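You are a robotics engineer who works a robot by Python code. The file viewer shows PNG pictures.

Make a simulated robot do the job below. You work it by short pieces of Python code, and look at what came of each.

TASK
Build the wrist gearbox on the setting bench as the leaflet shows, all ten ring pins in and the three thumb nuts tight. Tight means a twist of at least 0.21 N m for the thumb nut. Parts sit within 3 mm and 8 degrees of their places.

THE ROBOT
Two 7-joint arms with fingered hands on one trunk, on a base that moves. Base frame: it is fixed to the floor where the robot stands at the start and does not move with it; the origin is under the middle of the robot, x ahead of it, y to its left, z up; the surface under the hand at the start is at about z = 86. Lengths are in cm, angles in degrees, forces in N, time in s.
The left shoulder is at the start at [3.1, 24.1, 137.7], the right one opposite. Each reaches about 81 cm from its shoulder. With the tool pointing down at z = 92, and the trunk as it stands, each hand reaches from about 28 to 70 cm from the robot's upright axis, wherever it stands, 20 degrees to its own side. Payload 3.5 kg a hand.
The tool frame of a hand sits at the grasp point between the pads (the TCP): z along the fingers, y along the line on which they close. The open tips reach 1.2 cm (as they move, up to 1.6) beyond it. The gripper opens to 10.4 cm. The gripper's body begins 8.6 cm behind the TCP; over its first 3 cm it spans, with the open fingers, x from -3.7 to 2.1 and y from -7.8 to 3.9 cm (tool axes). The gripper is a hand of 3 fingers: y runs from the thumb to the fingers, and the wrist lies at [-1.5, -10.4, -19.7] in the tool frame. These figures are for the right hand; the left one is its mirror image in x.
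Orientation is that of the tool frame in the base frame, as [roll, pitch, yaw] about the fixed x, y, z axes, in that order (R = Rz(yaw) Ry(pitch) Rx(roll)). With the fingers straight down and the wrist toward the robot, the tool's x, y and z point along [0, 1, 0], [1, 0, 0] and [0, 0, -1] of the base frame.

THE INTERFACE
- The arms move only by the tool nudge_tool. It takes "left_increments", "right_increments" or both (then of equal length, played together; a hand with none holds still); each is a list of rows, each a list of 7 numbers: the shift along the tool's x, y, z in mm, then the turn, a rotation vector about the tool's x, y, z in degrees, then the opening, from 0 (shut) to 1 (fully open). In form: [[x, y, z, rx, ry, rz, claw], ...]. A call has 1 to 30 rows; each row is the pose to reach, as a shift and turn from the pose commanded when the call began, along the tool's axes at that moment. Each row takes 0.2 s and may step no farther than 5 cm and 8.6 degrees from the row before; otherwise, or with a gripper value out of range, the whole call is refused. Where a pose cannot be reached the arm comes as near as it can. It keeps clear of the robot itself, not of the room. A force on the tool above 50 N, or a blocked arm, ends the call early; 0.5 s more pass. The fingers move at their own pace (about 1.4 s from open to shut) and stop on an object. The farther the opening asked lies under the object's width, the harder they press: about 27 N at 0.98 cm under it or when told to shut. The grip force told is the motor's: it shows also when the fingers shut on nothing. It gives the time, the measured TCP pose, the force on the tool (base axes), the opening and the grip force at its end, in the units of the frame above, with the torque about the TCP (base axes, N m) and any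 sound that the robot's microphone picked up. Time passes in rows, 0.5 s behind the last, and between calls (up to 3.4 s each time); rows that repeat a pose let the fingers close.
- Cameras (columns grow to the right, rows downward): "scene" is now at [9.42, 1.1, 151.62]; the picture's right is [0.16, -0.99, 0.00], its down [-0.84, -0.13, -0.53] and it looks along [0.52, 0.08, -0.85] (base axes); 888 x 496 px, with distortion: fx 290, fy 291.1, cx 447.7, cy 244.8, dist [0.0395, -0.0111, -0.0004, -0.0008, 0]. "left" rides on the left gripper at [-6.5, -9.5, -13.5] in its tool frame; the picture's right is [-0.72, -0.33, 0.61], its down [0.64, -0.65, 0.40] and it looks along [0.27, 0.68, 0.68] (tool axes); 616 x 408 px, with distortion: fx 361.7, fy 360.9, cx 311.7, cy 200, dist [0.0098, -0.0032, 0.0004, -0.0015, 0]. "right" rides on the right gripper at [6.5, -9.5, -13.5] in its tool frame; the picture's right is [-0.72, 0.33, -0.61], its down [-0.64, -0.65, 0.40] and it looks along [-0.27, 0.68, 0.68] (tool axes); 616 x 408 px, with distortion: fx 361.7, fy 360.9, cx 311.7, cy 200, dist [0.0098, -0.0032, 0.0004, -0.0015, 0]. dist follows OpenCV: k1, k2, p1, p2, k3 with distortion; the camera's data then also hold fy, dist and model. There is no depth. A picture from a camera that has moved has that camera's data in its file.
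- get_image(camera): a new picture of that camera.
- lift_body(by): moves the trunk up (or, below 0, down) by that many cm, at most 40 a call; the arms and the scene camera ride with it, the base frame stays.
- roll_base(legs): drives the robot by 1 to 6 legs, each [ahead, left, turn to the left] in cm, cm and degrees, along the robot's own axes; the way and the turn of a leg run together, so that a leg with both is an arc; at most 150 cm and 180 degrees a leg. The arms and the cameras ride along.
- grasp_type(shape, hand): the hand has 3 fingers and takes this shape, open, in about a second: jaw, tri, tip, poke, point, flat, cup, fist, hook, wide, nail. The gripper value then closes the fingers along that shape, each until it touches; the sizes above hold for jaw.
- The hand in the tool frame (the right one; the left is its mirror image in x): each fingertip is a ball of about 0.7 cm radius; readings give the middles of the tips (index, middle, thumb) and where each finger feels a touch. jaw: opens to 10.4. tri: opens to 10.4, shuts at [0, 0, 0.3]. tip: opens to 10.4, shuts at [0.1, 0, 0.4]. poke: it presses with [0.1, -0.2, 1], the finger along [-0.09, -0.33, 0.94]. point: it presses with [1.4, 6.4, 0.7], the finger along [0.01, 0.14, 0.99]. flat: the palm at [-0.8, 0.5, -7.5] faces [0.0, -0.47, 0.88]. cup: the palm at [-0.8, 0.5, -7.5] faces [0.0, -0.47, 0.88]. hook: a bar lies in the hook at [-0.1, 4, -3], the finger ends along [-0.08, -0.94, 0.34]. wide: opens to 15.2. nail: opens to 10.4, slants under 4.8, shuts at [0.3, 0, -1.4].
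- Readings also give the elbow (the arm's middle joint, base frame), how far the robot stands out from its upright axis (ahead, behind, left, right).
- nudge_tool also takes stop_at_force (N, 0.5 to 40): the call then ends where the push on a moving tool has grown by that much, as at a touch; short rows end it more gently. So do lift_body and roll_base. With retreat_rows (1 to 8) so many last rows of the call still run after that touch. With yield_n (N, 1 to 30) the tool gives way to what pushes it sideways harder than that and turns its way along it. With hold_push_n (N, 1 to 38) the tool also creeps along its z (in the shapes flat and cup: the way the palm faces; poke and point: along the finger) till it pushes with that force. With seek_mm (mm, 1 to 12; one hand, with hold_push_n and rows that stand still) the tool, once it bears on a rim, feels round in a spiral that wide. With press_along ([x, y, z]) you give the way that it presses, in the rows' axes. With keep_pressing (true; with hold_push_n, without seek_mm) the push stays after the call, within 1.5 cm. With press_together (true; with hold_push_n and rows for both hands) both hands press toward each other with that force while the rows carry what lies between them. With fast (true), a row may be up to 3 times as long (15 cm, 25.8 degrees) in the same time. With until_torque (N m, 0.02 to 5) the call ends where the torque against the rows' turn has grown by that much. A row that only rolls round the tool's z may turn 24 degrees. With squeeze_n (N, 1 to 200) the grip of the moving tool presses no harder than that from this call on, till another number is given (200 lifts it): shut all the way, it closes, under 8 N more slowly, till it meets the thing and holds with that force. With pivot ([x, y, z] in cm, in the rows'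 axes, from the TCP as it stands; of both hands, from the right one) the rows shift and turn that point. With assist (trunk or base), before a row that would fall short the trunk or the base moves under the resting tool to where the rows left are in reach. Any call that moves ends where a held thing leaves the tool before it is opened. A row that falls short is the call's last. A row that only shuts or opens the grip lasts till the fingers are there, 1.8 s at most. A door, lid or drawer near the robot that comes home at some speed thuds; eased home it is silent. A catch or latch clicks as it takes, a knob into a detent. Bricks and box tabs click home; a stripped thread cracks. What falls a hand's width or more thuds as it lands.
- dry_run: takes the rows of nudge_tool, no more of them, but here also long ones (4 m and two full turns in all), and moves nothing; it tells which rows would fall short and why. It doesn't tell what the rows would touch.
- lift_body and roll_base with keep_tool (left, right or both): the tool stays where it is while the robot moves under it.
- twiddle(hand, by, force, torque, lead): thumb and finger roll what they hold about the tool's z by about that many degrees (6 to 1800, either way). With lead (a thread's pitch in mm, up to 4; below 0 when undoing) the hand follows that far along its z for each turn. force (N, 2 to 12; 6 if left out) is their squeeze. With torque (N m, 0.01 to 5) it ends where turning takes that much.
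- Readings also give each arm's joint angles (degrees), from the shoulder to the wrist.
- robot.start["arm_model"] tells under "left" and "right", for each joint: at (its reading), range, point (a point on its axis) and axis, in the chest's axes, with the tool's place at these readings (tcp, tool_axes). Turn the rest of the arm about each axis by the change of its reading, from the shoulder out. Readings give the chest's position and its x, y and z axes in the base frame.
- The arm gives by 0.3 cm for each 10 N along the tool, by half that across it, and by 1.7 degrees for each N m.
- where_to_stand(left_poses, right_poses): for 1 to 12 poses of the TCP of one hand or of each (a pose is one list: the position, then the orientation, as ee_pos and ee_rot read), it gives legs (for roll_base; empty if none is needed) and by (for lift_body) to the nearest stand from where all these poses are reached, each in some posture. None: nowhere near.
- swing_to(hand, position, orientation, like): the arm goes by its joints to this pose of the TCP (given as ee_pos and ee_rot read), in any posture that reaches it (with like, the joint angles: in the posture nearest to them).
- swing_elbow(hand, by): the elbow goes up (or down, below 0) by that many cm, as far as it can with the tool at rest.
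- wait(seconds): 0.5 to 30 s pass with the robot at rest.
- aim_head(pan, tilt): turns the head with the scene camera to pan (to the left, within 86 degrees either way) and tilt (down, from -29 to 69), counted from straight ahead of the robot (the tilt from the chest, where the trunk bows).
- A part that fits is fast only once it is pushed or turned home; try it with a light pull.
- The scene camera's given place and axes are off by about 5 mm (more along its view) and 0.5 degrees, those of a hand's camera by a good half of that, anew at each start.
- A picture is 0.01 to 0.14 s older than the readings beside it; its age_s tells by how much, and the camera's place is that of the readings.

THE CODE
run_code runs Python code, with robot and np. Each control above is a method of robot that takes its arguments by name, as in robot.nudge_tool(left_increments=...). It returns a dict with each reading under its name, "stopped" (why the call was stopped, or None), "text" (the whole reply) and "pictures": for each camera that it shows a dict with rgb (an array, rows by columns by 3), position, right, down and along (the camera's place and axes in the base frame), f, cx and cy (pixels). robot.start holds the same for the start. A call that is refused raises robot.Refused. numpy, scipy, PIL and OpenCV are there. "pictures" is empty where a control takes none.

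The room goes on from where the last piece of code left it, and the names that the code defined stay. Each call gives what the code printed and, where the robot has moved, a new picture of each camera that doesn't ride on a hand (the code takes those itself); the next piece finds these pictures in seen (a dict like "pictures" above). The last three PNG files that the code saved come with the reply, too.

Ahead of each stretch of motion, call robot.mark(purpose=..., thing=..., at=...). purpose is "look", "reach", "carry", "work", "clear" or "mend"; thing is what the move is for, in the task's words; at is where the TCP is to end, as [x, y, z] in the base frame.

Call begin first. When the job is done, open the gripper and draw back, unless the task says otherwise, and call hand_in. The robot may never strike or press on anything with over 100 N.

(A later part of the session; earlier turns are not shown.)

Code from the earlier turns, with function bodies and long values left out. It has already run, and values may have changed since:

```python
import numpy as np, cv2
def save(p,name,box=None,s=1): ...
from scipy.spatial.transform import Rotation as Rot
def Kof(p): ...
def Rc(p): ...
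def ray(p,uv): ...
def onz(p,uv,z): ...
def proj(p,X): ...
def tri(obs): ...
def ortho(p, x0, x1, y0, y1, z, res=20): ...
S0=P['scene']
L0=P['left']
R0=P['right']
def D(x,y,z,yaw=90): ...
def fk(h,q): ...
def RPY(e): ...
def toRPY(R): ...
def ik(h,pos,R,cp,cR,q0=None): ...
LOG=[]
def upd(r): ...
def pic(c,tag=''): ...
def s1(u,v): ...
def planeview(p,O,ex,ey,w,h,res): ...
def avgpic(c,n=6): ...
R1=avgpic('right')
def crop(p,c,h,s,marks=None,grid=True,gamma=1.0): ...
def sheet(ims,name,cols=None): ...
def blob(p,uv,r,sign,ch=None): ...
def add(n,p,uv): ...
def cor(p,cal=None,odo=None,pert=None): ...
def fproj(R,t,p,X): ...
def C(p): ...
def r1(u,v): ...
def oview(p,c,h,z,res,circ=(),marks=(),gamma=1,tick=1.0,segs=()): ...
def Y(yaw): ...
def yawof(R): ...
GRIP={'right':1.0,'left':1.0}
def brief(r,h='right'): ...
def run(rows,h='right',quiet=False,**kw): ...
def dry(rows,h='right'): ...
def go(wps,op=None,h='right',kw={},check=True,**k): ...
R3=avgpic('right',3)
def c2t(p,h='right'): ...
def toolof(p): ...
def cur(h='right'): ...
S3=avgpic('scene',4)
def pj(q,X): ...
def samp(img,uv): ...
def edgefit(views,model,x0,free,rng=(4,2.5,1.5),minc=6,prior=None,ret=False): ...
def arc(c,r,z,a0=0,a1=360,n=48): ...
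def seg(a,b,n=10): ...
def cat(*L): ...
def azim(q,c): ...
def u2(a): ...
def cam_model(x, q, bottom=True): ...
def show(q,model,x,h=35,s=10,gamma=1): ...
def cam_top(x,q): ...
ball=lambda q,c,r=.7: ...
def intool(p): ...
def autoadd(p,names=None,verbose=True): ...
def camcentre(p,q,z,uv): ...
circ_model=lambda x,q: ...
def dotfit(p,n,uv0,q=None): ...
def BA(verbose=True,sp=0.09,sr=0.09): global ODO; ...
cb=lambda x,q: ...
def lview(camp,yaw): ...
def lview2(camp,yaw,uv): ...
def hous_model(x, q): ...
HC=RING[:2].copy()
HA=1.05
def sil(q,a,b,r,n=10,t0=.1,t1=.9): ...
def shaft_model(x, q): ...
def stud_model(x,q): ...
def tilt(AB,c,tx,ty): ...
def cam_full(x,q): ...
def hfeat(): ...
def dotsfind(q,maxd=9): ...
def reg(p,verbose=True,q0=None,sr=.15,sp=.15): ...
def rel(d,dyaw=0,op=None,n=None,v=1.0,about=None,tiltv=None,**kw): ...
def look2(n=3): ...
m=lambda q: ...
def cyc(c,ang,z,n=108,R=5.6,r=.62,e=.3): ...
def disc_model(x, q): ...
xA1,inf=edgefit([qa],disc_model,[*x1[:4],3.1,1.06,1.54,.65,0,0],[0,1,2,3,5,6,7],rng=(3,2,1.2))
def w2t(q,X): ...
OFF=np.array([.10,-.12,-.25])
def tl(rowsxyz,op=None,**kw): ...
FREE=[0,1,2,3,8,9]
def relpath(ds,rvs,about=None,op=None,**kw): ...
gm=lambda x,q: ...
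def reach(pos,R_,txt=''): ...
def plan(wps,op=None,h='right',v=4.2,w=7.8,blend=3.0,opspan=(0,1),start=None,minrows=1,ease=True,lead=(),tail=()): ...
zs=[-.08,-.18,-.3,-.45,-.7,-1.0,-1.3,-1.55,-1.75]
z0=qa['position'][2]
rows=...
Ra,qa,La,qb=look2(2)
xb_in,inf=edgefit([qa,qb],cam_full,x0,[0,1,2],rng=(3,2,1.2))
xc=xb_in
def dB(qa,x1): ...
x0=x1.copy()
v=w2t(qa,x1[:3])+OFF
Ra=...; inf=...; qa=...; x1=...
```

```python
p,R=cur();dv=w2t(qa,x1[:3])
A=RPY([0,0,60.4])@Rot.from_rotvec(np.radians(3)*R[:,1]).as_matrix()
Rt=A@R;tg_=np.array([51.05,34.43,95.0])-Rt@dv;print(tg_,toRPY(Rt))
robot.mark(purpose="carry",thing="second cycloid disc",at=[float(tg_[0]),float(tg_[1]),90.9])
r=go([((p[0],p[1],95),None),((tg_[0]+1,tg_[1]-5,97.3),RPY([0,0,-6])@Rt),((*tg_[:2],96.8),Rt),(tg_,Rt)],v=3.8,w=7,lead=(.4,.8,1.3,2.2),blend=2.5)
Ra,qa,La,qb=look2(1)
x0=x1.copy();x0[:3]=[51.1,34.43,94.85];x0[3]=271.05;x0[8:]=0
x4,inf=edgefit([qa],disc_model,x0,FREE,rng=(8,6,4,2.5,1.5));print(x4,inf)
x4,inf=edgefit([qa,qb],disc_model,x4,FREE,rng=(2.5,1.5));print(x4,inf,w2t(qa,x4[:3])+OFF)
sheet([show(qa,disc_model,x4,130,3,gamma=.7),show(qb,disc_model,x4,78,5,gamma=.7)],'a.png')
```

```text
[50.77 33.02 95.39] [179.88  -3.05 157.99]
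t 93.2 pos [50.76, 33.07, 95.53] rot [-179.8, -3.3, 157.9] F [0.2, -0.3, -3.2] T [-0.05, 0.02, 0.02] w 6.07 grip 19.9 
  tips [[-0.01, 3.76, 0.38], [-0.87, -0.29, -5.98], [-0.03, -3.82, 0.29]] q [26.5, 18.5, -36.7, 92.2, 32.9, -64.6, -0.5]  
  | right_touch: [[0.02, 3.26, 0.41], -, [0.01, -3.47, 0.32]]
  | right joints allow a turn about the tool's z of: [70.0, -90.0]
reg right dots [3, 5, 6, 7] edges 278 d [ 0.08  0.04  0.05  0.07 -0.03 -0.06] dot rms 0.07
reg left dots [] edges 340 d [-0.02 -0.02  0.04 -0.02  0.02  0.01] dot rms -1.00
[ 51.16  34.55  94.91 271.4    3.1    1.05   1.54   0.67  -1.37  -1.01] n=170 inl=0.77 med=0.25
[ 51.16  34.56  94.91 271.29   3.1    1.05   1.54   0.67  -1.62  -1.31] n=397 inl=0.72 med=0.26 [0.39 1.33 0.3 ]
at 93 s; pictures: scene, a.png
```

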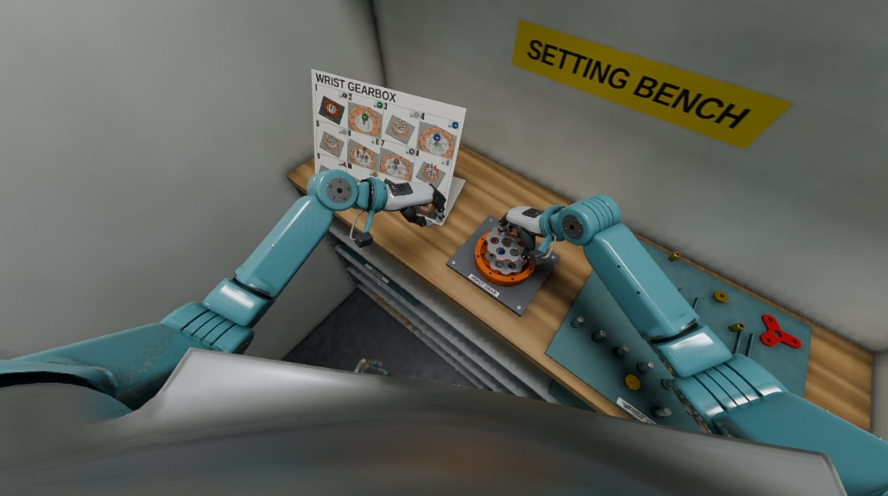

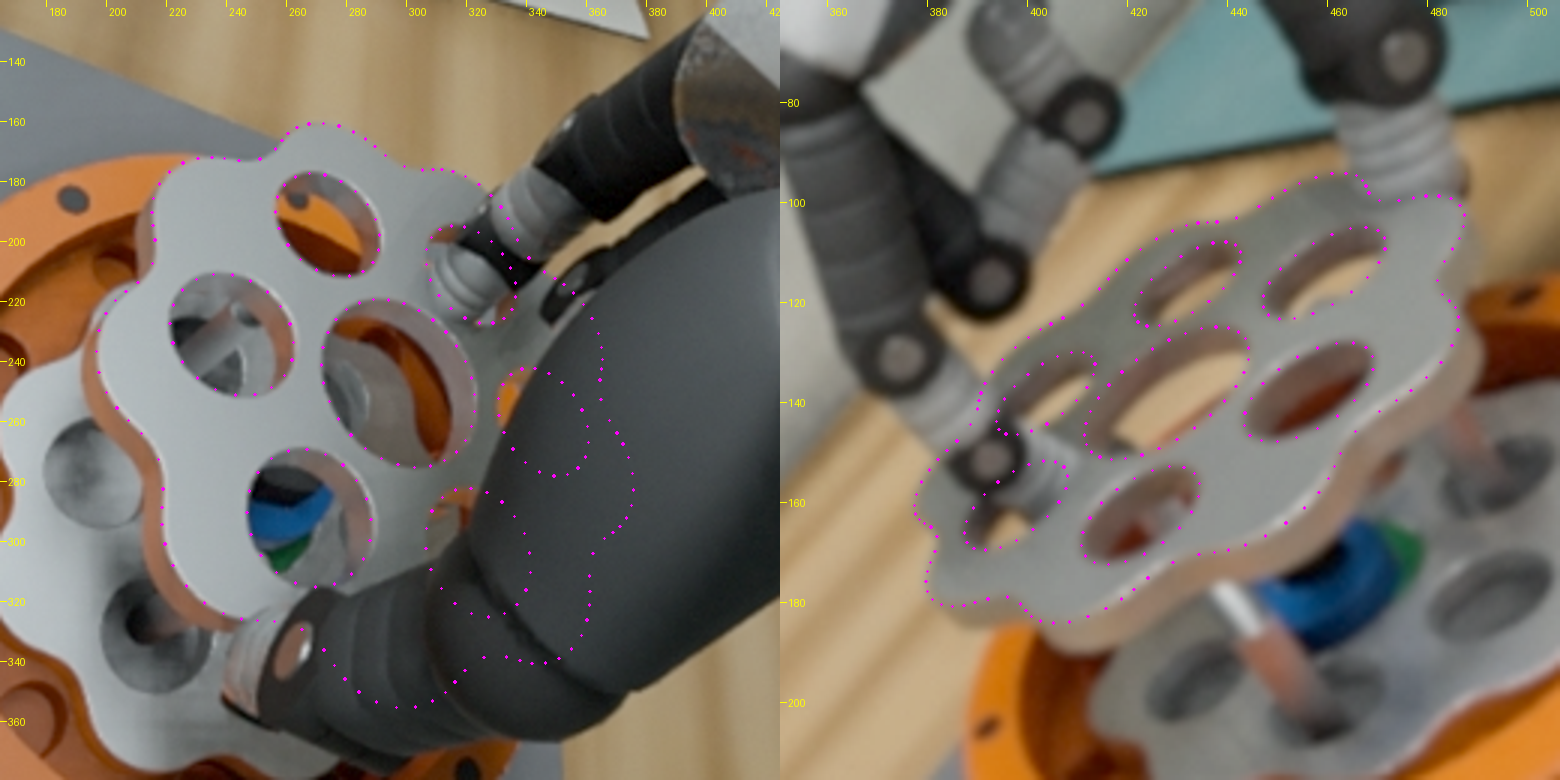

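```python
p,R=cur();ab=R@w2t(qa,x4[:3]);BC=np.array([51.11,34.44])
dxy=BC-x4[:2];rv=np.array([-x4[8]*1.1,-x4[9]*1.1,271.05-x4[3]])
zs=[-.5,-1.2,-2.0,-2.7,-3.2,-3.5];fs=[.7,1,1,1,1,1]
r=relpath([[*(dxy*f),z] for z,f in zip(zs,fs)],[rv*f for f in fs],ab,stop_at_force=6)
Ra,qa,La,qb=look2(1)
x0=x4.copy();x0[:3]=[*BC,x4[2]-3.5];x0[3]=271;x0[8:]=0
x5,inf=edgefit([qa],disc_model,x0,FREE,rng=(8,6,4,2.5,1.5));print(x5,inf)
x5,inf=edgefit([qa,qb],disc_model,x5,FREE,rng=(2.5,1.5));print(x5,inf,w2t(qa,x5[:3])+OFF)
sheet([crop(Ra,(295,250),60,7,np.vstack([pj(qa,gm([*BC,90.29,1.47],0)[0]),pj(qa,disc_model(x5,0)[0])])),show(qb,disc_model,x5,70,6,gamma=.7)],'a.png')
```

```text
t 95.0 pos [50.61, 32.93, 91.97] rot [178.8, -4.9, 157.9] F [-0.8, -0.9, -3.6] T [-0.03, -0.01, -0.02] w 6.07 grip 20.0 
  tips [[-0.01, 3.76, 0.38], [-0.87, -0.29, -5.98], [-0.03, -3.82, 0.29]] q [24.2, 18.1, -36.6, 86.4, 35.0, -56.8, -4.4]  
  | right_touch: [[0.01, 3.31, 0.41], -, [0.0, -3.4, 0.29]]
  | right joints allow a turn about the tool's z of: [60.0, -80.0]
reg right dots [0, 3, 5, 6, 7] edges 290 d [ 0.1  -0.01  0.07  0.07 -0.12 -0.  ] dot rms 0.08
reg left dots [] edges 333 d [-0.02 -0.02  0.06 -0.02  0.03  0.  ] dot rms -1.00
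[ 51.03  34.44  91.4  271.36   3.1    1.05   1.54   0.67   0.2   -0.67] n=172 inl=0.78 med=0.25
[ 51.03  34.45  91.4  271.24   3.1    1.05   1.54   0.67  -0.03  -1.04] n=383 inl=0.55 med=0.44 [0.41 1.31 0.27]
at 95 s; pictures: scene, a.png
```

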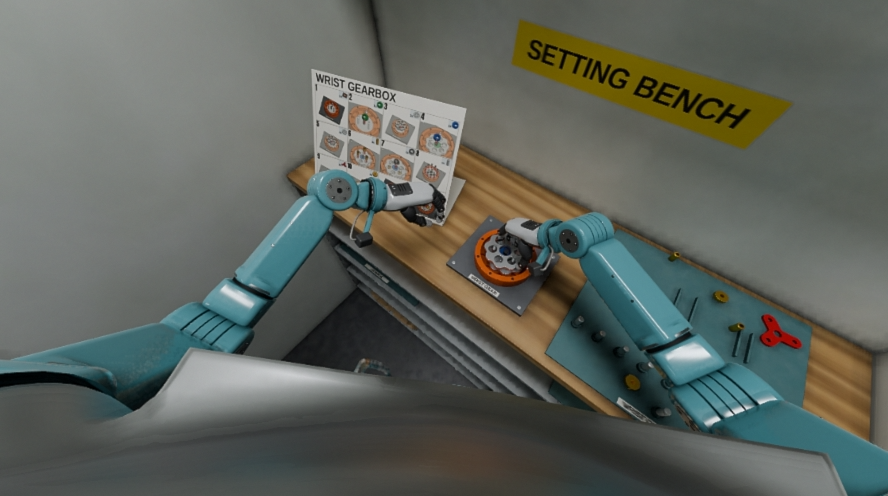

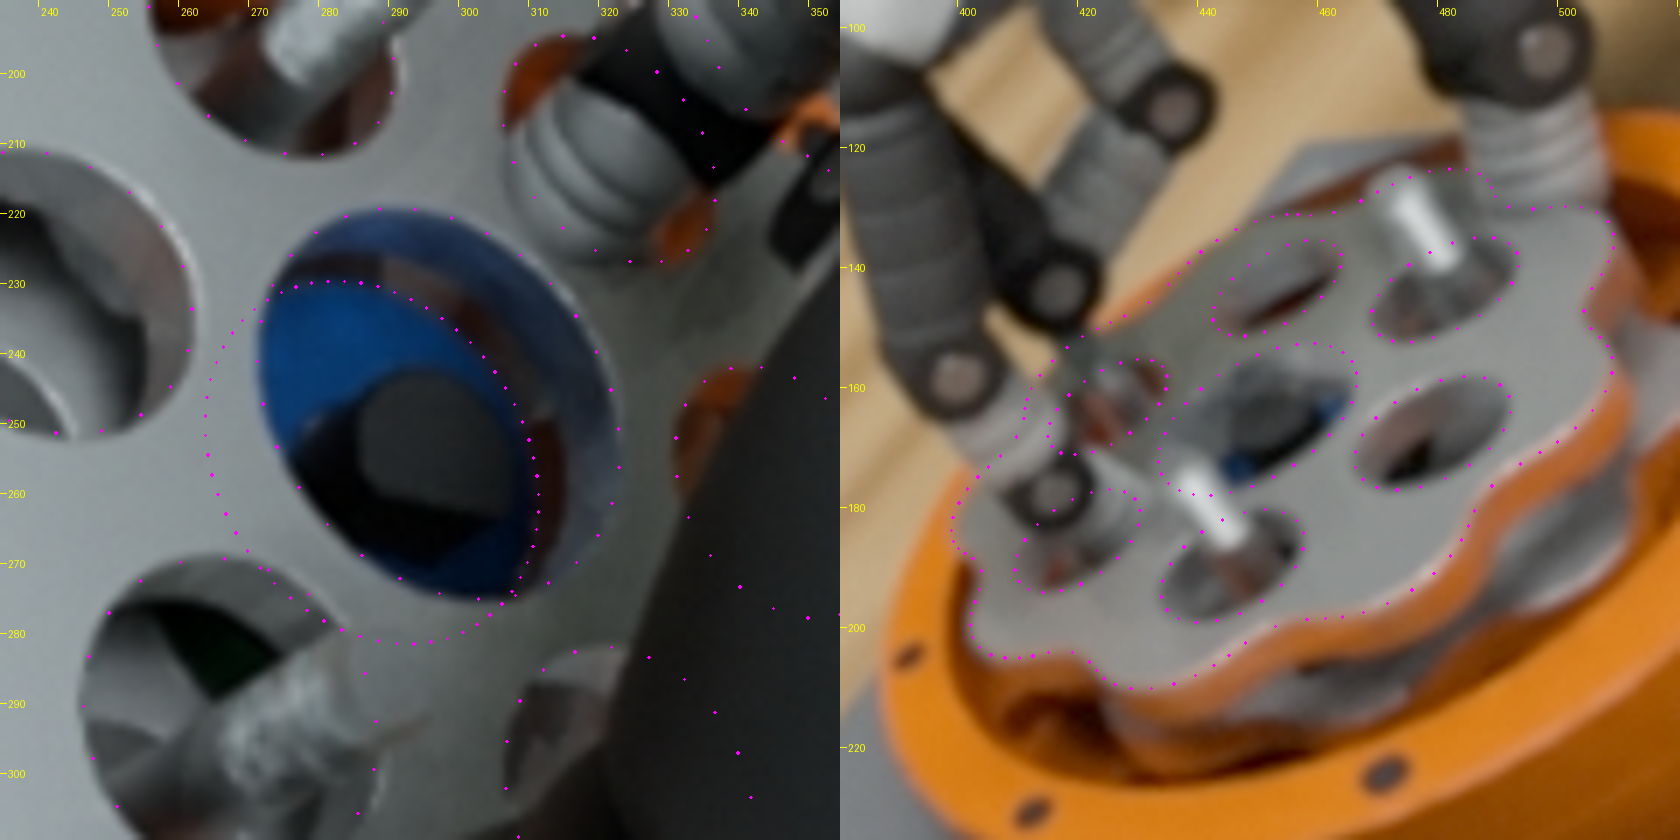

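```python
zs=[-.12,-.25,-.38,-.52,-.7,-.9,-1.1]
r=relpath([[.07,0,z] for z in zs],[[0,.5,-.2]]*len(zs),R@w2t(qa,x5[:3]),stop_at_force=5)
z0=qa['position'][2]
Ra,qa,La,qb=look2(1)
x0=x5.copy();x0[:2]=BC;x0[2]+=qa['position'][2]-z0
x7,inf=edgefit([qa],disc_model,x0,FREE,rng=(6,4,2.5,1.5));print(x7,inf)
x7,inf=edgefit([qa,qb],disc_model,x7,FREE,rng=(2.5,1.5));print(x7,inf)
sheet([show(qa,disc_model,x7,100,4,gamma=.7),show(qb,disc_model,x7,66,6,gamma=.7)],'a.png')
```

```text
t 96.8 pos [50.85, 32.87, 91.09] rot [179.1, -5.6, 157.4] F [0.3, -0.1, -0.8] T [-0.13, 0.01, 0.01] w 6.05 grip 20.4 
  tips [[-0.01, 3.76, 0.38], [-0.87, -0.29, -5.98], [-0.07, -3.82, 0.3]] q [24.2, 17.6, -36.6, 84.1, 35.6, -55.4, -5.1]  
  | right_touch: [[-0.02, 3.27, 0.44], -, [-0.11, -3.47, 0.43]]
  | right joints allow a turn about the tool's z of: [60.0, -70.0]
reg right dots [0, 3, 5, 6, 7] edges 286 d [ 0.14  0.01  0.01  0.12 -0.12 -0.21] dot rms 0.08
reg left dots [] edges 387 d [-0.03 -0.01  0.05 -0.02  0.03  0.01] dot rms -1.00
[ 51.13  34.44  90.47 271.4    3.1    1.05   1.54   0.67   0.19  -0.55] n=169 inl=0.73 med=0.25
[ 51.14  34.47  90.47 271.01   3.1    1.05   1.54   0.67  -0.47  -1.79] n=394 inl=0.57 med=0.41
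at 97 s; pictures: scene, a.png
```

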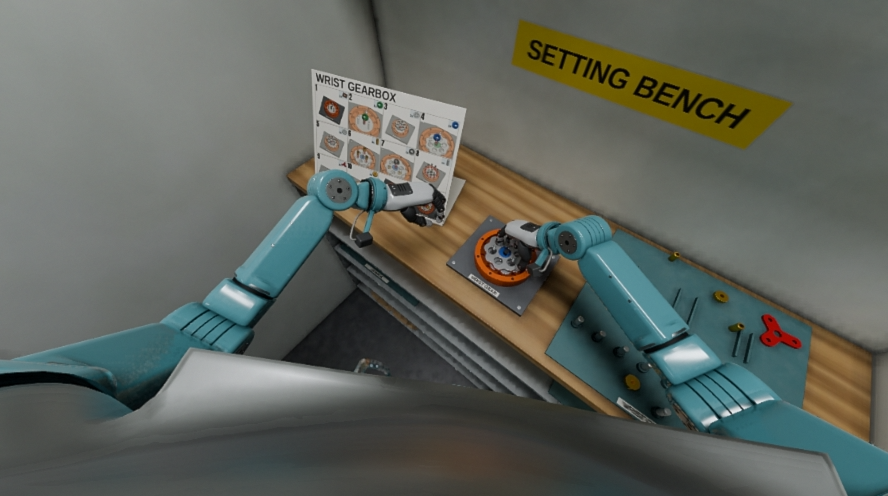

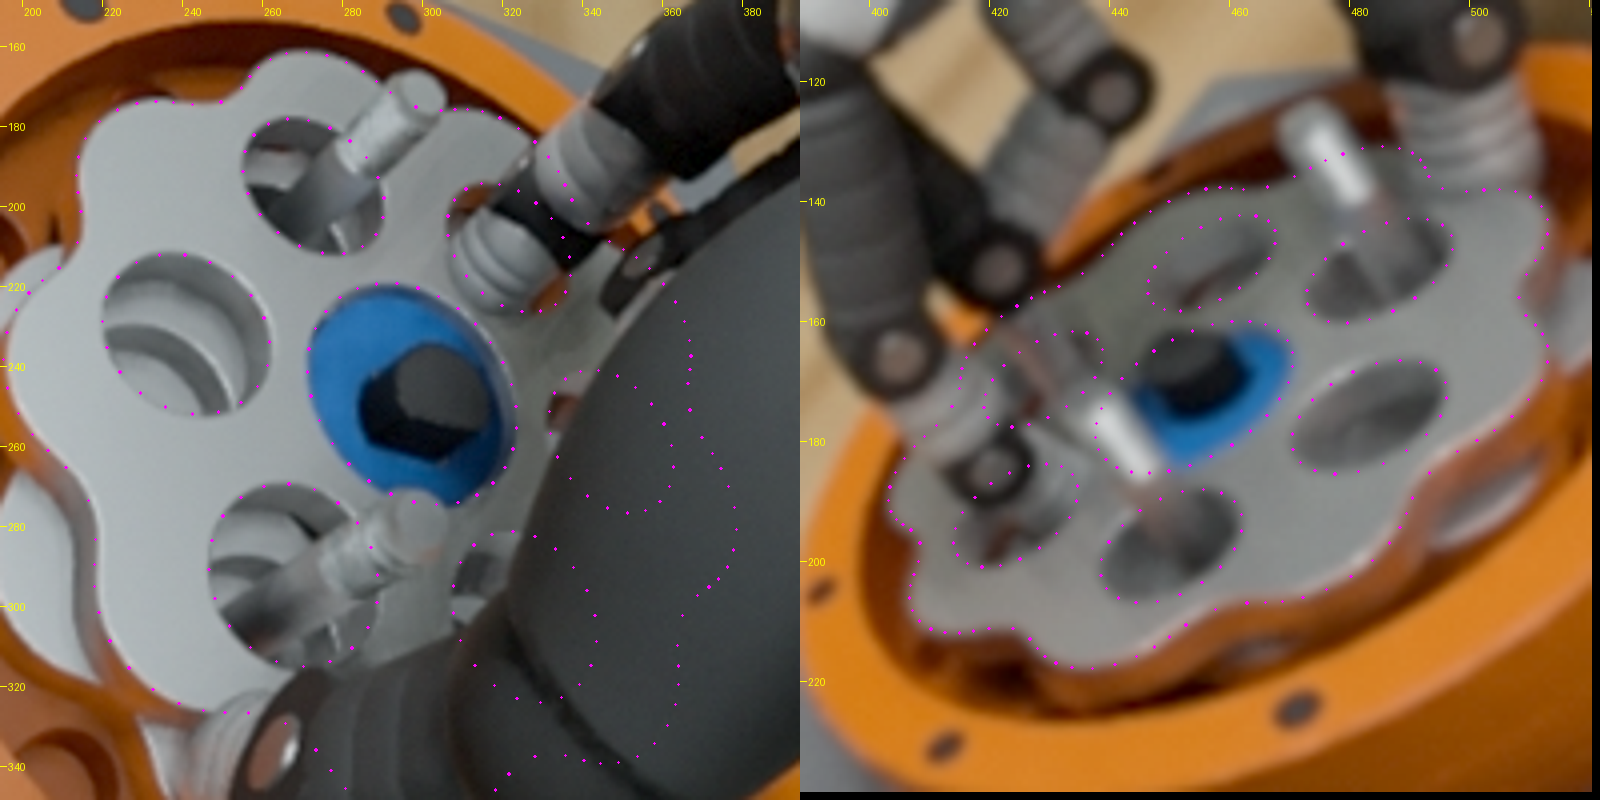

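```python
robot.mark(purpose="clear",thing="second cycloid disc",at=[50.85,32.9,95.8])
r=relpath([[0,0,0.03],[0,0,.08],[0,0,.35],[0,0,1.1],[0,0,2.6],[0,0,4.0],[0,0,4.7]],[[0,0,0]]*7,op=.683,quiet=True)
Ra,qa,La,qb=look2(2)
x0=x7.copy();x0[:3]=[*BC,90.27];x0[8:]=0
xD2,inf=edgefit([qa],disc_model,x0,FREE,rng=(5,2.5,1.5));print(xD2,inf)
sheet([show(qa,disc_model,xD2,110,4,gamma=.7),show(qb,disc_model,xD2,73,6,gamma=.7)],'b.png')
def tube_model(x,q):
    # cx,cy,ztop,R,r,height,tiltx,tilty
    c=x[:2];a=azim(q,c)
    return tilt(cat(arc(c,x[3],x[2],a+90,a+270,14),arc(c,x[4],x[2],n=18),sil(q,[*c,x[2]],[*c,x[2]-x[5]],x[3],12),arc(c,x[3],x[2]-x[5],a-75,a+75,12)),x[:3],x[6],x[7])
Rblue=[p for p in LOG if p['cam']=='right' and abs(p['position'][2]-102.6)<.5 and p['position'][1]<-10][0]
B={}
for n,obs in dict(b1=[(C(R0),(137.5,111)),(C(L0),(532,98)),(cor(Rblue),(439,377))],b2=[(C(R0),(275,149.5)),(C(S0),(530.7,197.7)),(C(S3),(740.5,326.5))],b3=[(C(R0),(225,45.5)),(C(L0),(427.5,35.5)),(C(R1),(416.5,362)),(C(R3),(412,61.5))]).items():
    B[n],e=tri(obs);print(n,B[n],e)
xb1,inf=edgefit([C(R0),C(L0),cor(Rblue)],tube_model,[*B['b1'],.7,.42,2.4,0,0],range(6),rng=(3,2,1.2));print(xb1,inf)
sheet([show(q,tube_model,xb1,35,8) for q in(C(R0),C(L0),cor(Rblue))],'a.png')
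```

```text
reg right dots [0, 3, 5, 6, 7] edges 312 d [ 0.07 -0.04  0.    0.03 -0.09 -0.13] dot rms 0.07
reg left dots [] edges 393 d [-0.03 -0.01  0.05 -0.04  0.02  0.01] dot rms -1.00
[ 51.15  34.54  90.2  271.47   3.1    1.05   1.54   0.67   0.74  -0.13] n=212 inl=0.76 med=0.25
b1 [57.13  1.11 89.24] [array([0.9, 1.8]), array([-0.4,  0.6]), array([3.3, 2.1])]
b2 [ 67.76 -13.93  89.59] [array([-0.2, -0.3]), array([0.1, 0.3]), array([ 0.2, -0.3])]
b3 [78.08  1.54 89.19] [array([0.5, 0.1]), array([-0.6,  1.3]), array([-0.1, -0.2]), array([1. , 0.4])]
[57.14  1.26 89.    0.62  0.54  2.11  0.    0.  ] n=170 inl=0.75 med=0.25
at 99 s; pictures: scene, b.png, a.png
```

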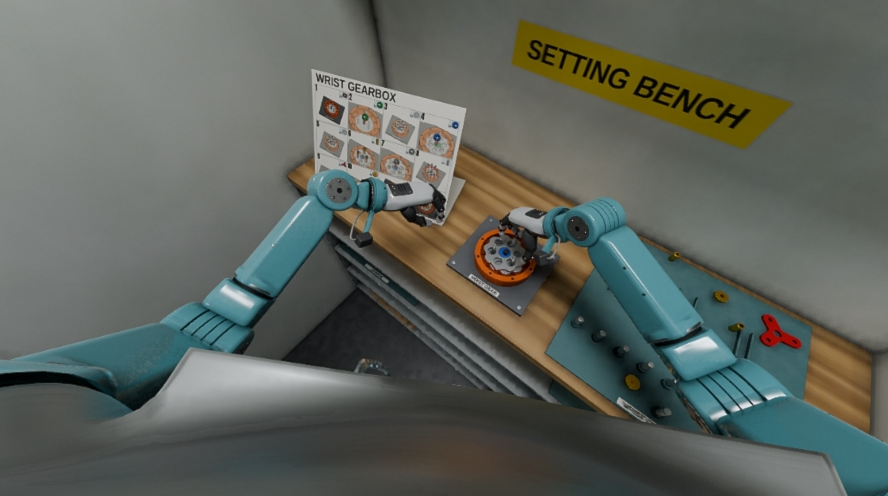

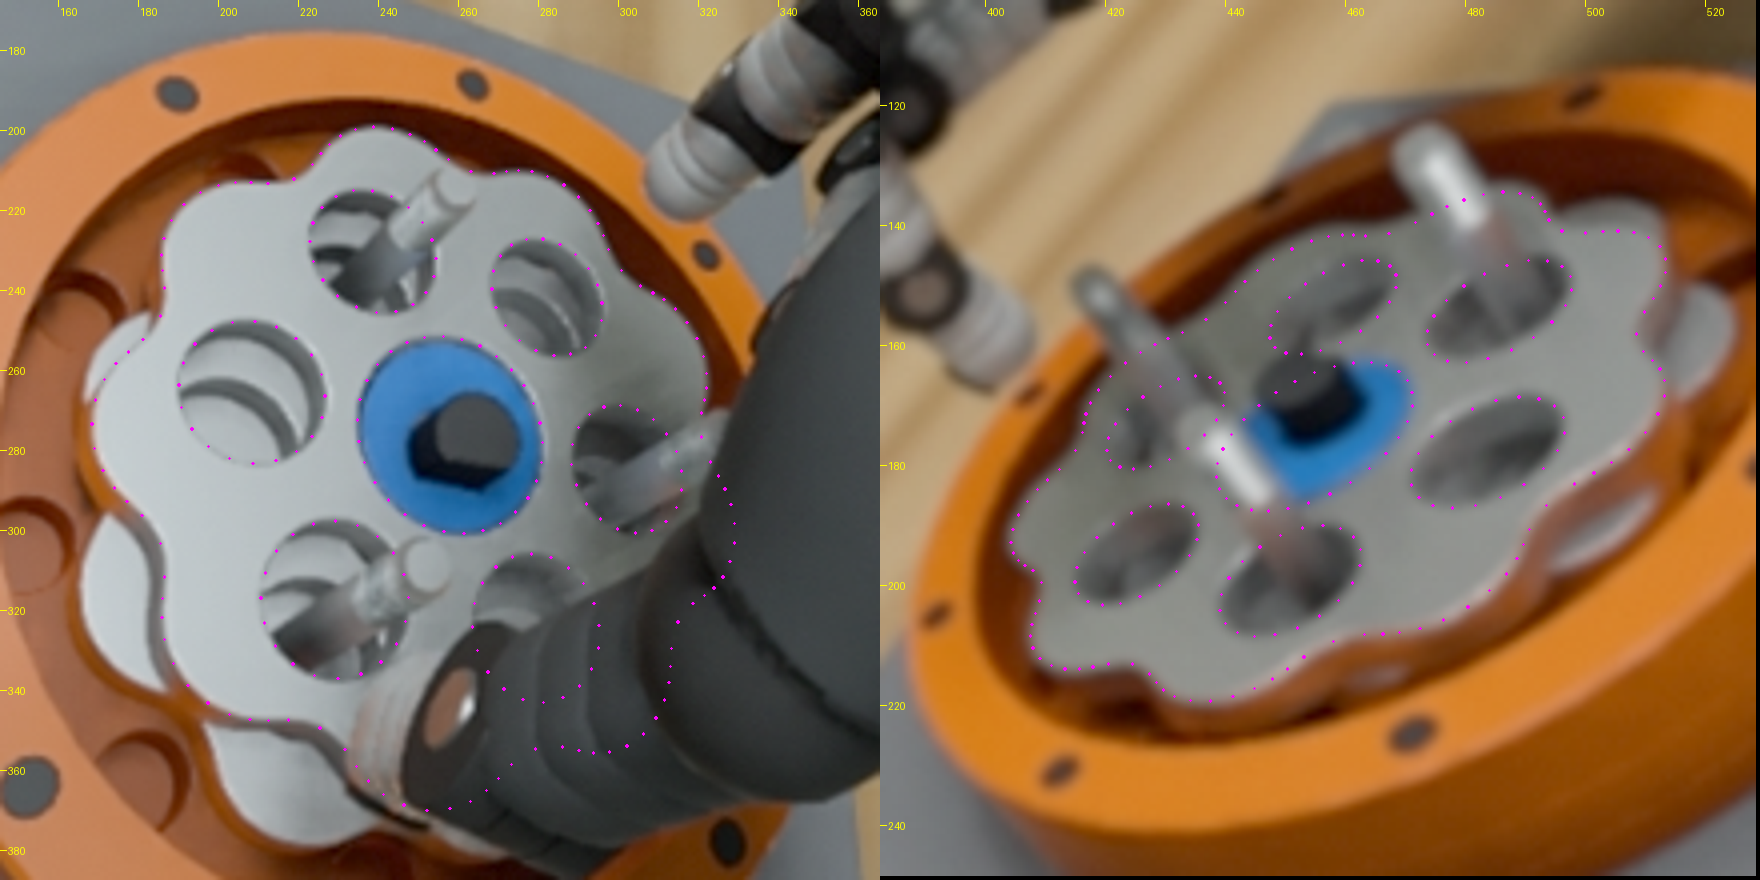

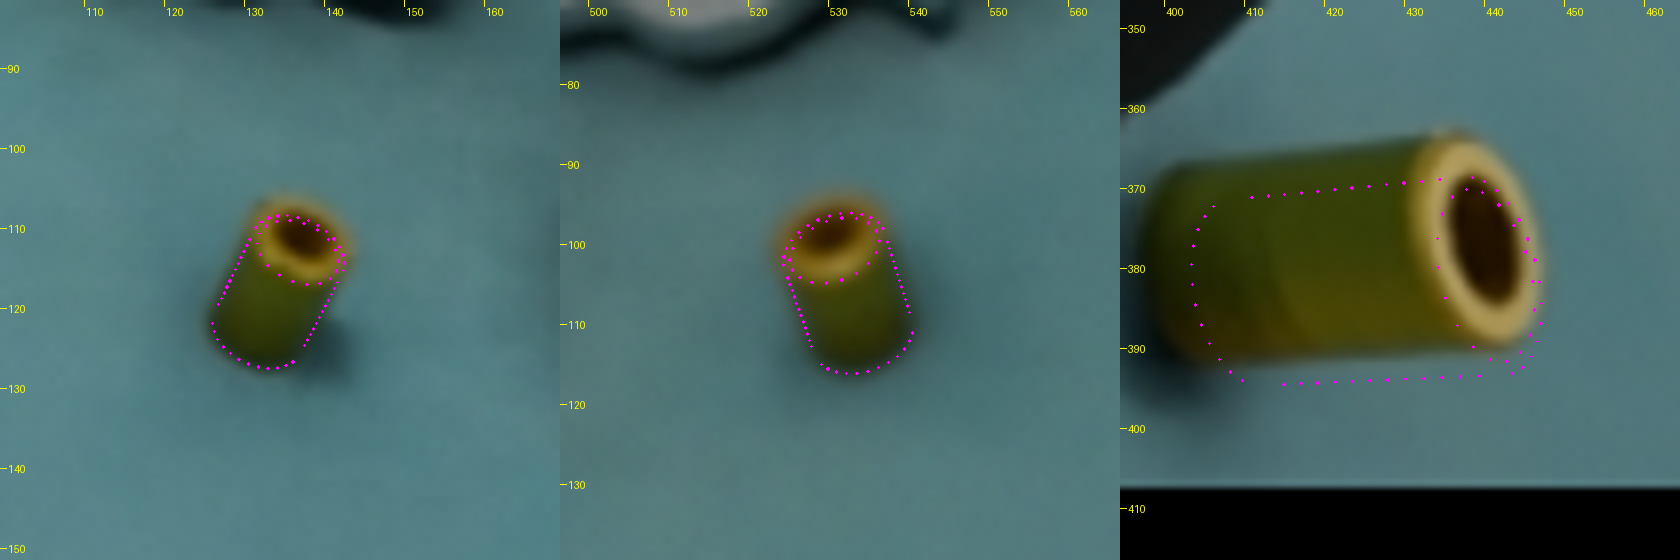

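```python
qq=cor(Rblue);c=onz(qq,(440,376.5),89.08)
xb1,inf=edgefit([qq],tube_model,[*c,.68,.42,2.5,0,0],[0,1,3,4,5],rng=(3,2,1.2));print(xb1,inf)
robot.mark(purpose="reach",thing="first bush",at=[57.1,1.1,89.1])
r=go([((52.5,27,96.5),150),((57,3,94.5),110),((57.2,1.0,91.8),108)],op=.26,opspan=(0.05,.6))
Ra=avgpic('right',2);qa=cor(Ra)
x0=xb1.copy();x0[:2]=[57.15,1.1]
x1,inf=edgefit([qa],tube_model,x0,[0,1],rng=(9,6,3));x1,inf=edgefit([qa],tube_model,x1,[0,1,3,4,5],rng=(2,1.2));print(x1,inf,w2t(qa,x1[:3])+OFF)
sheet([show(qa,tube_model,x1,60,7,gamma=.7)],'a.png')
```

```text
[56.98  1.11 89.08  0.67  0.38  2.54  0.    0.  ] n=68 inl=0.87 med=0.15
t 101.6 pos [57.41, 1.05, 91.9] rot [179.9, -0.4, 108.2] F [0.8, 0.4, 0.2] T [0.01, 0.03, -0.02] w 2.52 grip 0.0 
  tips [[0.0, 2.05, 0.47], [-0.85, -0.38, -4.7], [0.01, -2.05, 0.33]] q [-15.9, 39.8, -0.4, 110.5, 19.1, -55.2, 31.9]  
  | right joints allow a turn about the tool's z of: [220.0, -200.0]
[57.38  1.1  89.08  0.68  0.42  2.53  0.    0.  ] n=60 inl=0.75 med=0.22 [ 0.07 -0.2   2.54]
at 102 s; pictures: scene, a.png
```

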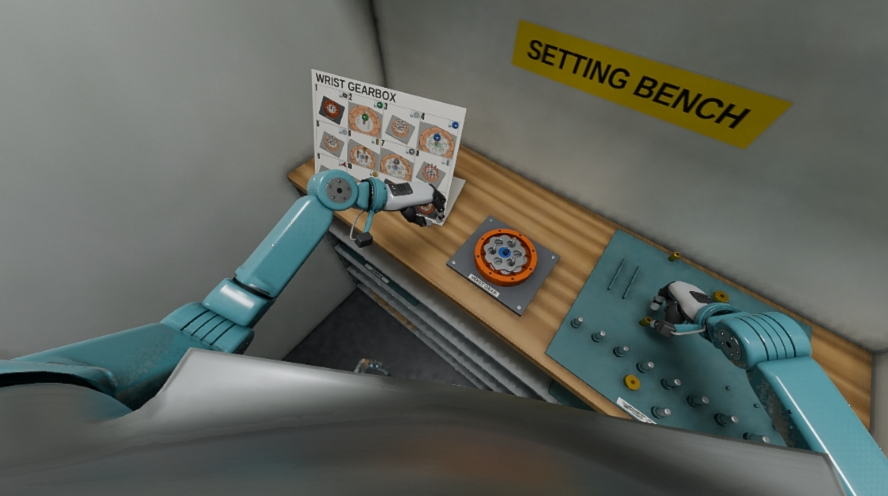

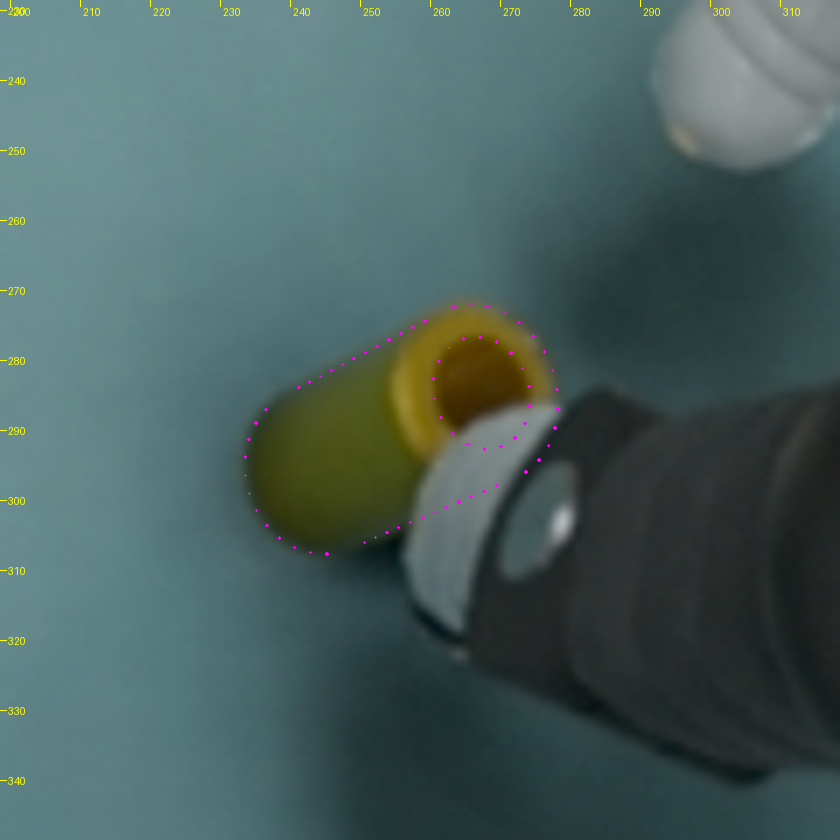

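```python
r=tl([(0,-.1,.8),(.0,-.14,1.8),(.0,-.14,2.5),(.0,-.14,2.8)],quiet=True)
Ra=avgpic('right',1);qa=cor(Ra)
x2,inf=edgefit([qa],tube_model,x1,[0,1],rng=(6,3,1.5));print(x2,inf,w2t(qa,x2[:3])+OFF)
v=w2t(qa,x2[:3])+OFF
if abs(v[0]-.05)<.2: r=run([[0,0,0,0,0,0,0]],squeeze_n=8)
Rb=avgpic('right',2);qb_=cor(Rb)
x3,inf=edgefit([qb_],tube_model,x2,[0,1,6,7],rng=(4,2,1.2));print(x3,inf,w2t(qb_,x3[:3])+OFF)
sheet([show(qa,tube_model,x2,50,7,gamma=.7),show(qb_,tube_model,x3,50,7,gamma=.7)],'a.png')
```

```text
[57.49  1.04 89.08  0.68  0.42  2.53  0.    0.  ] n=66 inl=0.61 med=0.39 [ 0.24  0.1  -0.3 ]
t 104.2 pos [57.06, 0.81, 88.96] rot [179.9, -0.3, 108.2] F [-1.3, 0.0, 0.5] T [0.0, -0.02, 0.01] w 1.02 grip 3.5 
  tips [[0.13, 1.14, 0.34], [-0.95, -0.29, -5.07], [0.06, -1.25, 0.34]] q [-15.7, 37.8, -2.1, 105.7, 17.2, -50.7, 31.0]  
  | right_mean force: [-0.1, -0.21, 0.03]
  | right_touch: [[0.23, 0.6, 0.38], -, [0.12, -0.69, 0.3]]
  | right joints allow a turn about the tool's z of: [210.0, -40.0]
[57.4   1.14 89.08  0.68  0.42  2.53 -0.33  1.94] n=61 inl=0.66 med=0.26 [ 0.38  0.04 -0.3 ]
at 104 s; pictures: scene, a.png
```

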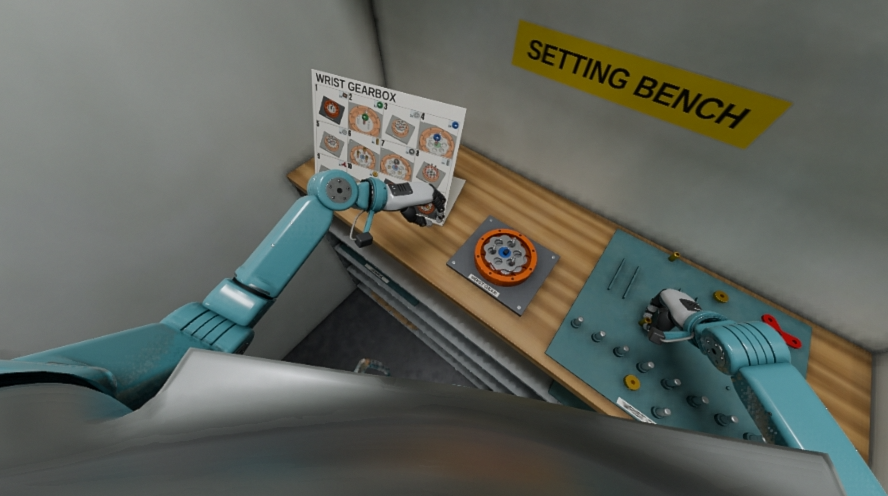

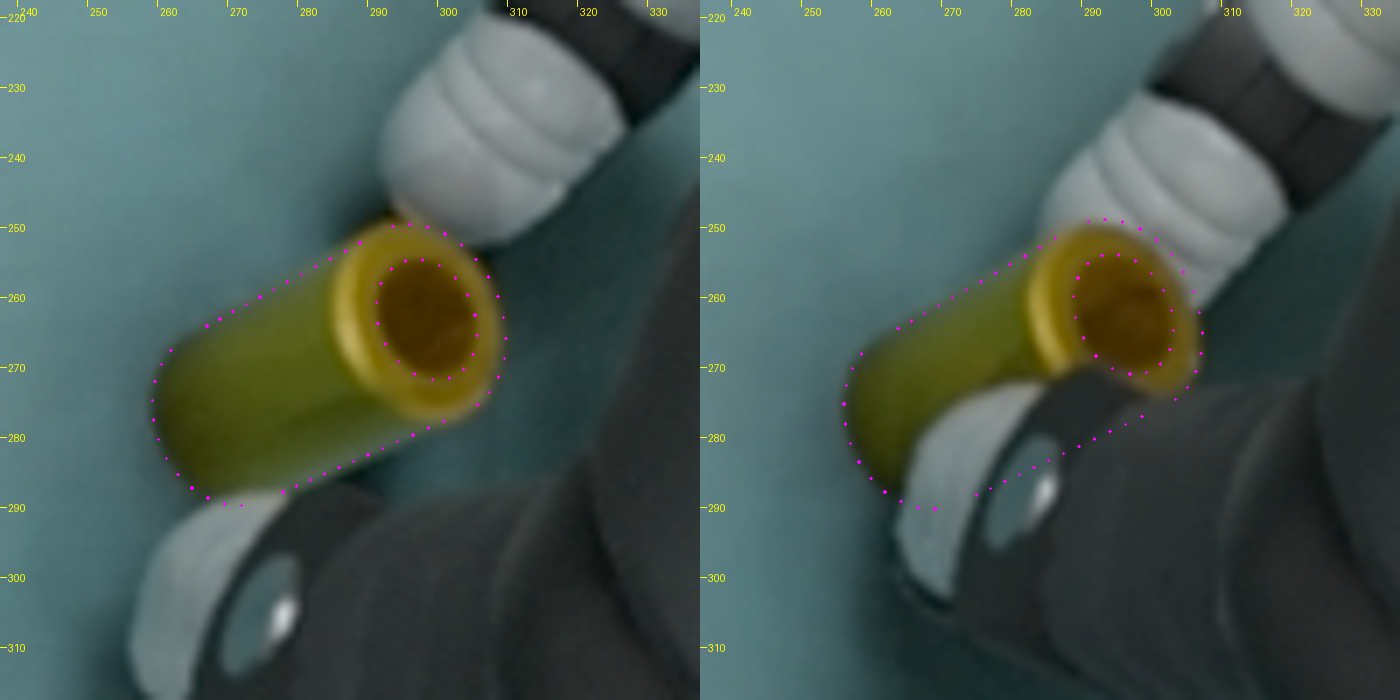

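```python
robot.mark(purpose="carry",thing="first bush",at=[54.3,34.2,91.7])
r=tl([(0,0,0),(0,0,-.3),(0,0,-.9),(0,0,-1.7)])
Rb=avgpic('right',2);q2=cor(Rb)
x0=x3.copy();x0[:3]+=q2['position']-qb_['position']
x4,inf=edgefit([q2],tube_model,x0,[0,1,6,7],rng=(4,2,1.2));print(x4,inf,w2t(q2,x4[:3])+OFF)
sheet([show(q2,tube_model,x4,50,7,gamma=.7)],'a.png')
```

```text
t 105.4 pos [57.19, 0.91, 90.73] rot [179.9, -0.2, 108.4] F [-0.1, -0.3, 0.5] T [0.03, 0.01, 0.02] w 0.96 grip 3.4 
  tips [[0.13, 1.14, 0.34], [-0.94, -0.25, -5.55], [0.04, -1.34, 0.26]] q [-16.3, 38.9, -0.9, 108.8, 18.2, -53.3, 31.4]  
  | right_touch: [[0.14, 0.54, 0.41], -, [0.07, -0.76, 0.3]]
  | right joints allow a turn about the tool's z of: [210.0, -200.0]
[57.11  1.25 90.75  0.68  0.42  2.53 -1.17  1.05] n=60 inl=0.67 med=0.35 [ 0.35 -0.04 -0.29]
at 105 s; pictures: scene, a.png
```

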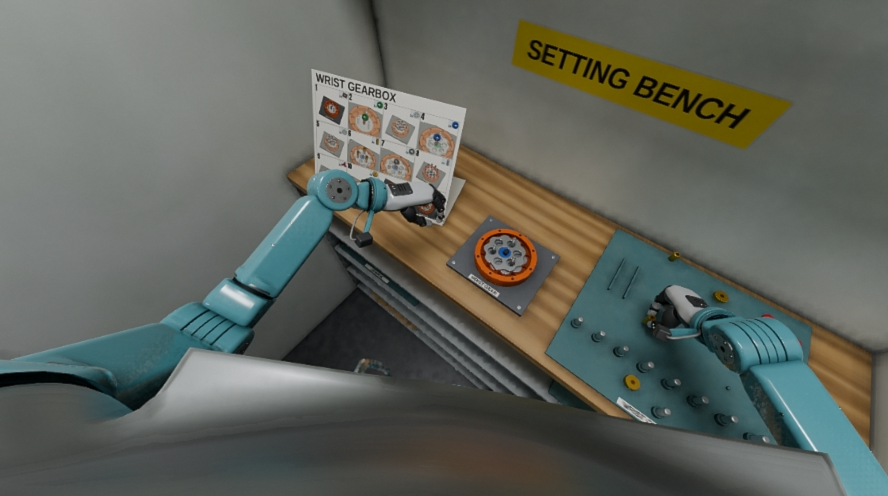

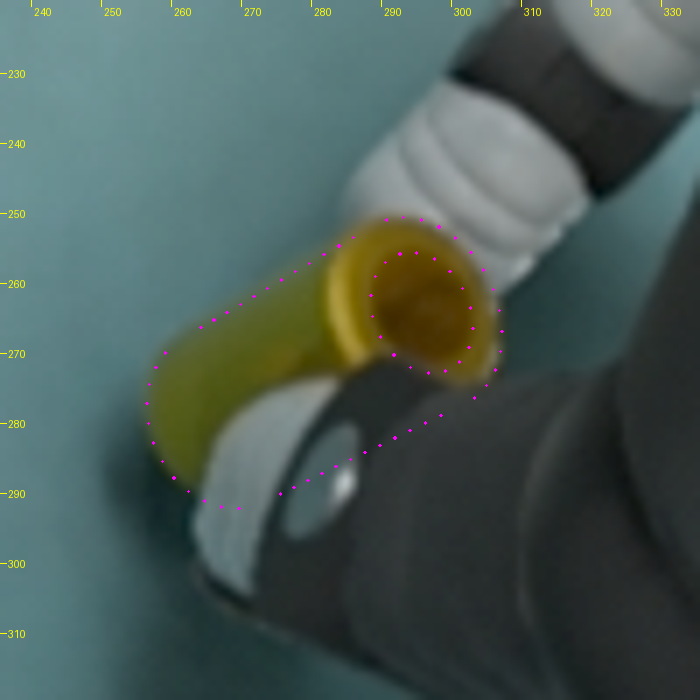

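```python
STUD=[HC+3.1*u2(HA+120*k) for k in range(3)];ZS=93.23
def carry(vt,X,yaw,zsafe,lead=(),Rt=None,hold=1,v=4.2,via=None):
    """bring the tool point vt (vision tool coords) to the housing-frame point X"""
    p,R=cur();Rt=RPY([0,0,yaw-yawof(R)])@R if Rt is None else Rt;tg_=np.array(X)-Rt@vt
    d=tg_[:2]-p[:2];d/=np.linalg.norm(d);dy=((yawof(Rt)-yawof(R)+180)%360-180)
    wp=[((p[0],p[1],max(p[2]+2.5,zsafe-4)),None)]+(via or [])+[((*(tg_[:2]-d*5),max(zsafe,tg_[2]+1.2)),RPY([0,0,-dy*.1])@Rt),((*tg_[:2],tg_[2]+1.0),Rt),(tg_,Rt)]
    rows=plan(wp,lead=lead,tail=(2.2,1.1,.4),blend=2.5,v=v);rows+=[rows[-1]]*hold
    t=robot.dry_run(right_increments=rows)['text']
    if 'would fall short' in t: print('NOT RUN',t);return None
    return run(rows)
r=carry(w2t(q2,x4[:3]),[*STUD[0],96.4],135,97.8)
Ra,qa,La,qb=look2(2)
def tubefit(x0,qa,qb,free=(0,1,2,6,7)):
    x,inf=edgefit([qa],tube_model,x0,[0,1],rng=(8,5,3));x,inf=edgefit([qa,qb],tube_model,x,free,rng=(4,3,2,1.2))
    T=Rot.from_rotvec(np.radians([x[6],x[7],0])).as_matrix();bot=x[:3]+T@[0,0,-x[5]];print('top',x[:3],'tilt',x[6:],'bottom',bot,inf);return x,bot
x0=x4.copy();x0[:3]=[*STUD[0],96.4];x0[6:]=0
x5,bot=tubefit(x0,qa,qb);print('off',bot[:2]-STUD[0])
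def stud_top(k): return arc(STUD[k],.32,ZS,n=20)[0]
def show2(x,model,k,h1=55,h2=33): sheet([crop(Ra,pj(qa,x[:3]-[0,0,1.5])[0],h1,8,np.vstack([pj(qa,model(x,qa)[0]),pj(qa,k)]),gamma=.7),crop(La,pj(qb,x[:3]-[0,0,1.5])[0],h2,13,np.vstack([pj(qb,model(x,qb)[0]),pj(qb,k)]),gamma=.7)],'a.png')
show2(x5,tube_model,stud_top(0))
```

```text
t 108.5 pos [54.25, 33.8, 96.31] rot [180.0, 0.0, 134.7] F [-0.7, -0.8, -0.6] T [-0.01, -0.02, -0.01] w 1.0 grip 3.4 
  tips [[0.13, 1.14, 0.34], [-0.77, -0.27, -5.45], [0.0, -1.28, 0.26]] q [27.7, 13.4, -36.9, 90.8, 11.6, -69.5, 24.1]  
  | right_touch: [[0.22, 0.62, 0.36], -, [0.16, -0.82, 0.35]]
  | right joints allow a turn about the tool's z of: [70.0, -100.0]
reg right dots [0, 1, 3, 6, 7] edges 289 d [ 0.05 -0.05  0.12  0.13  0.01 -0.1 ] dot rms 0.06
code17:26: RuntimeWarning: Mean of empty slice.
  res=f(sol.x);info='n=%d inl=%.2f med=%.2f'%(len(res),(np.abs(res)<.5).mean(),np.median(np.abs(res)))
numpy/_core/_methods.py:144: RuntimeWarning: invalid value encountered in scalar divide
  ret = ret.dtype.type(ret / rcount)
numpy/_core/fromnumeric.py:3860: RuntimeWarning: Mean of empty slice.
  return _methods._mean(a, axis=axis, dtype=dtype,
reg left dots [] edges 211 d [ 0.05  0.21 -0.08 -0.31  0.01 -0.26] dot rms -1.00
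top [53.67 34.03 96.82] tilt [-0.36 -3.88] bottom [53.85 34.02 94.29] n=108 inl=0.49 med=0.52
off [-0.4  -0.18]
at 108 s; pictures: scene, a.png
```

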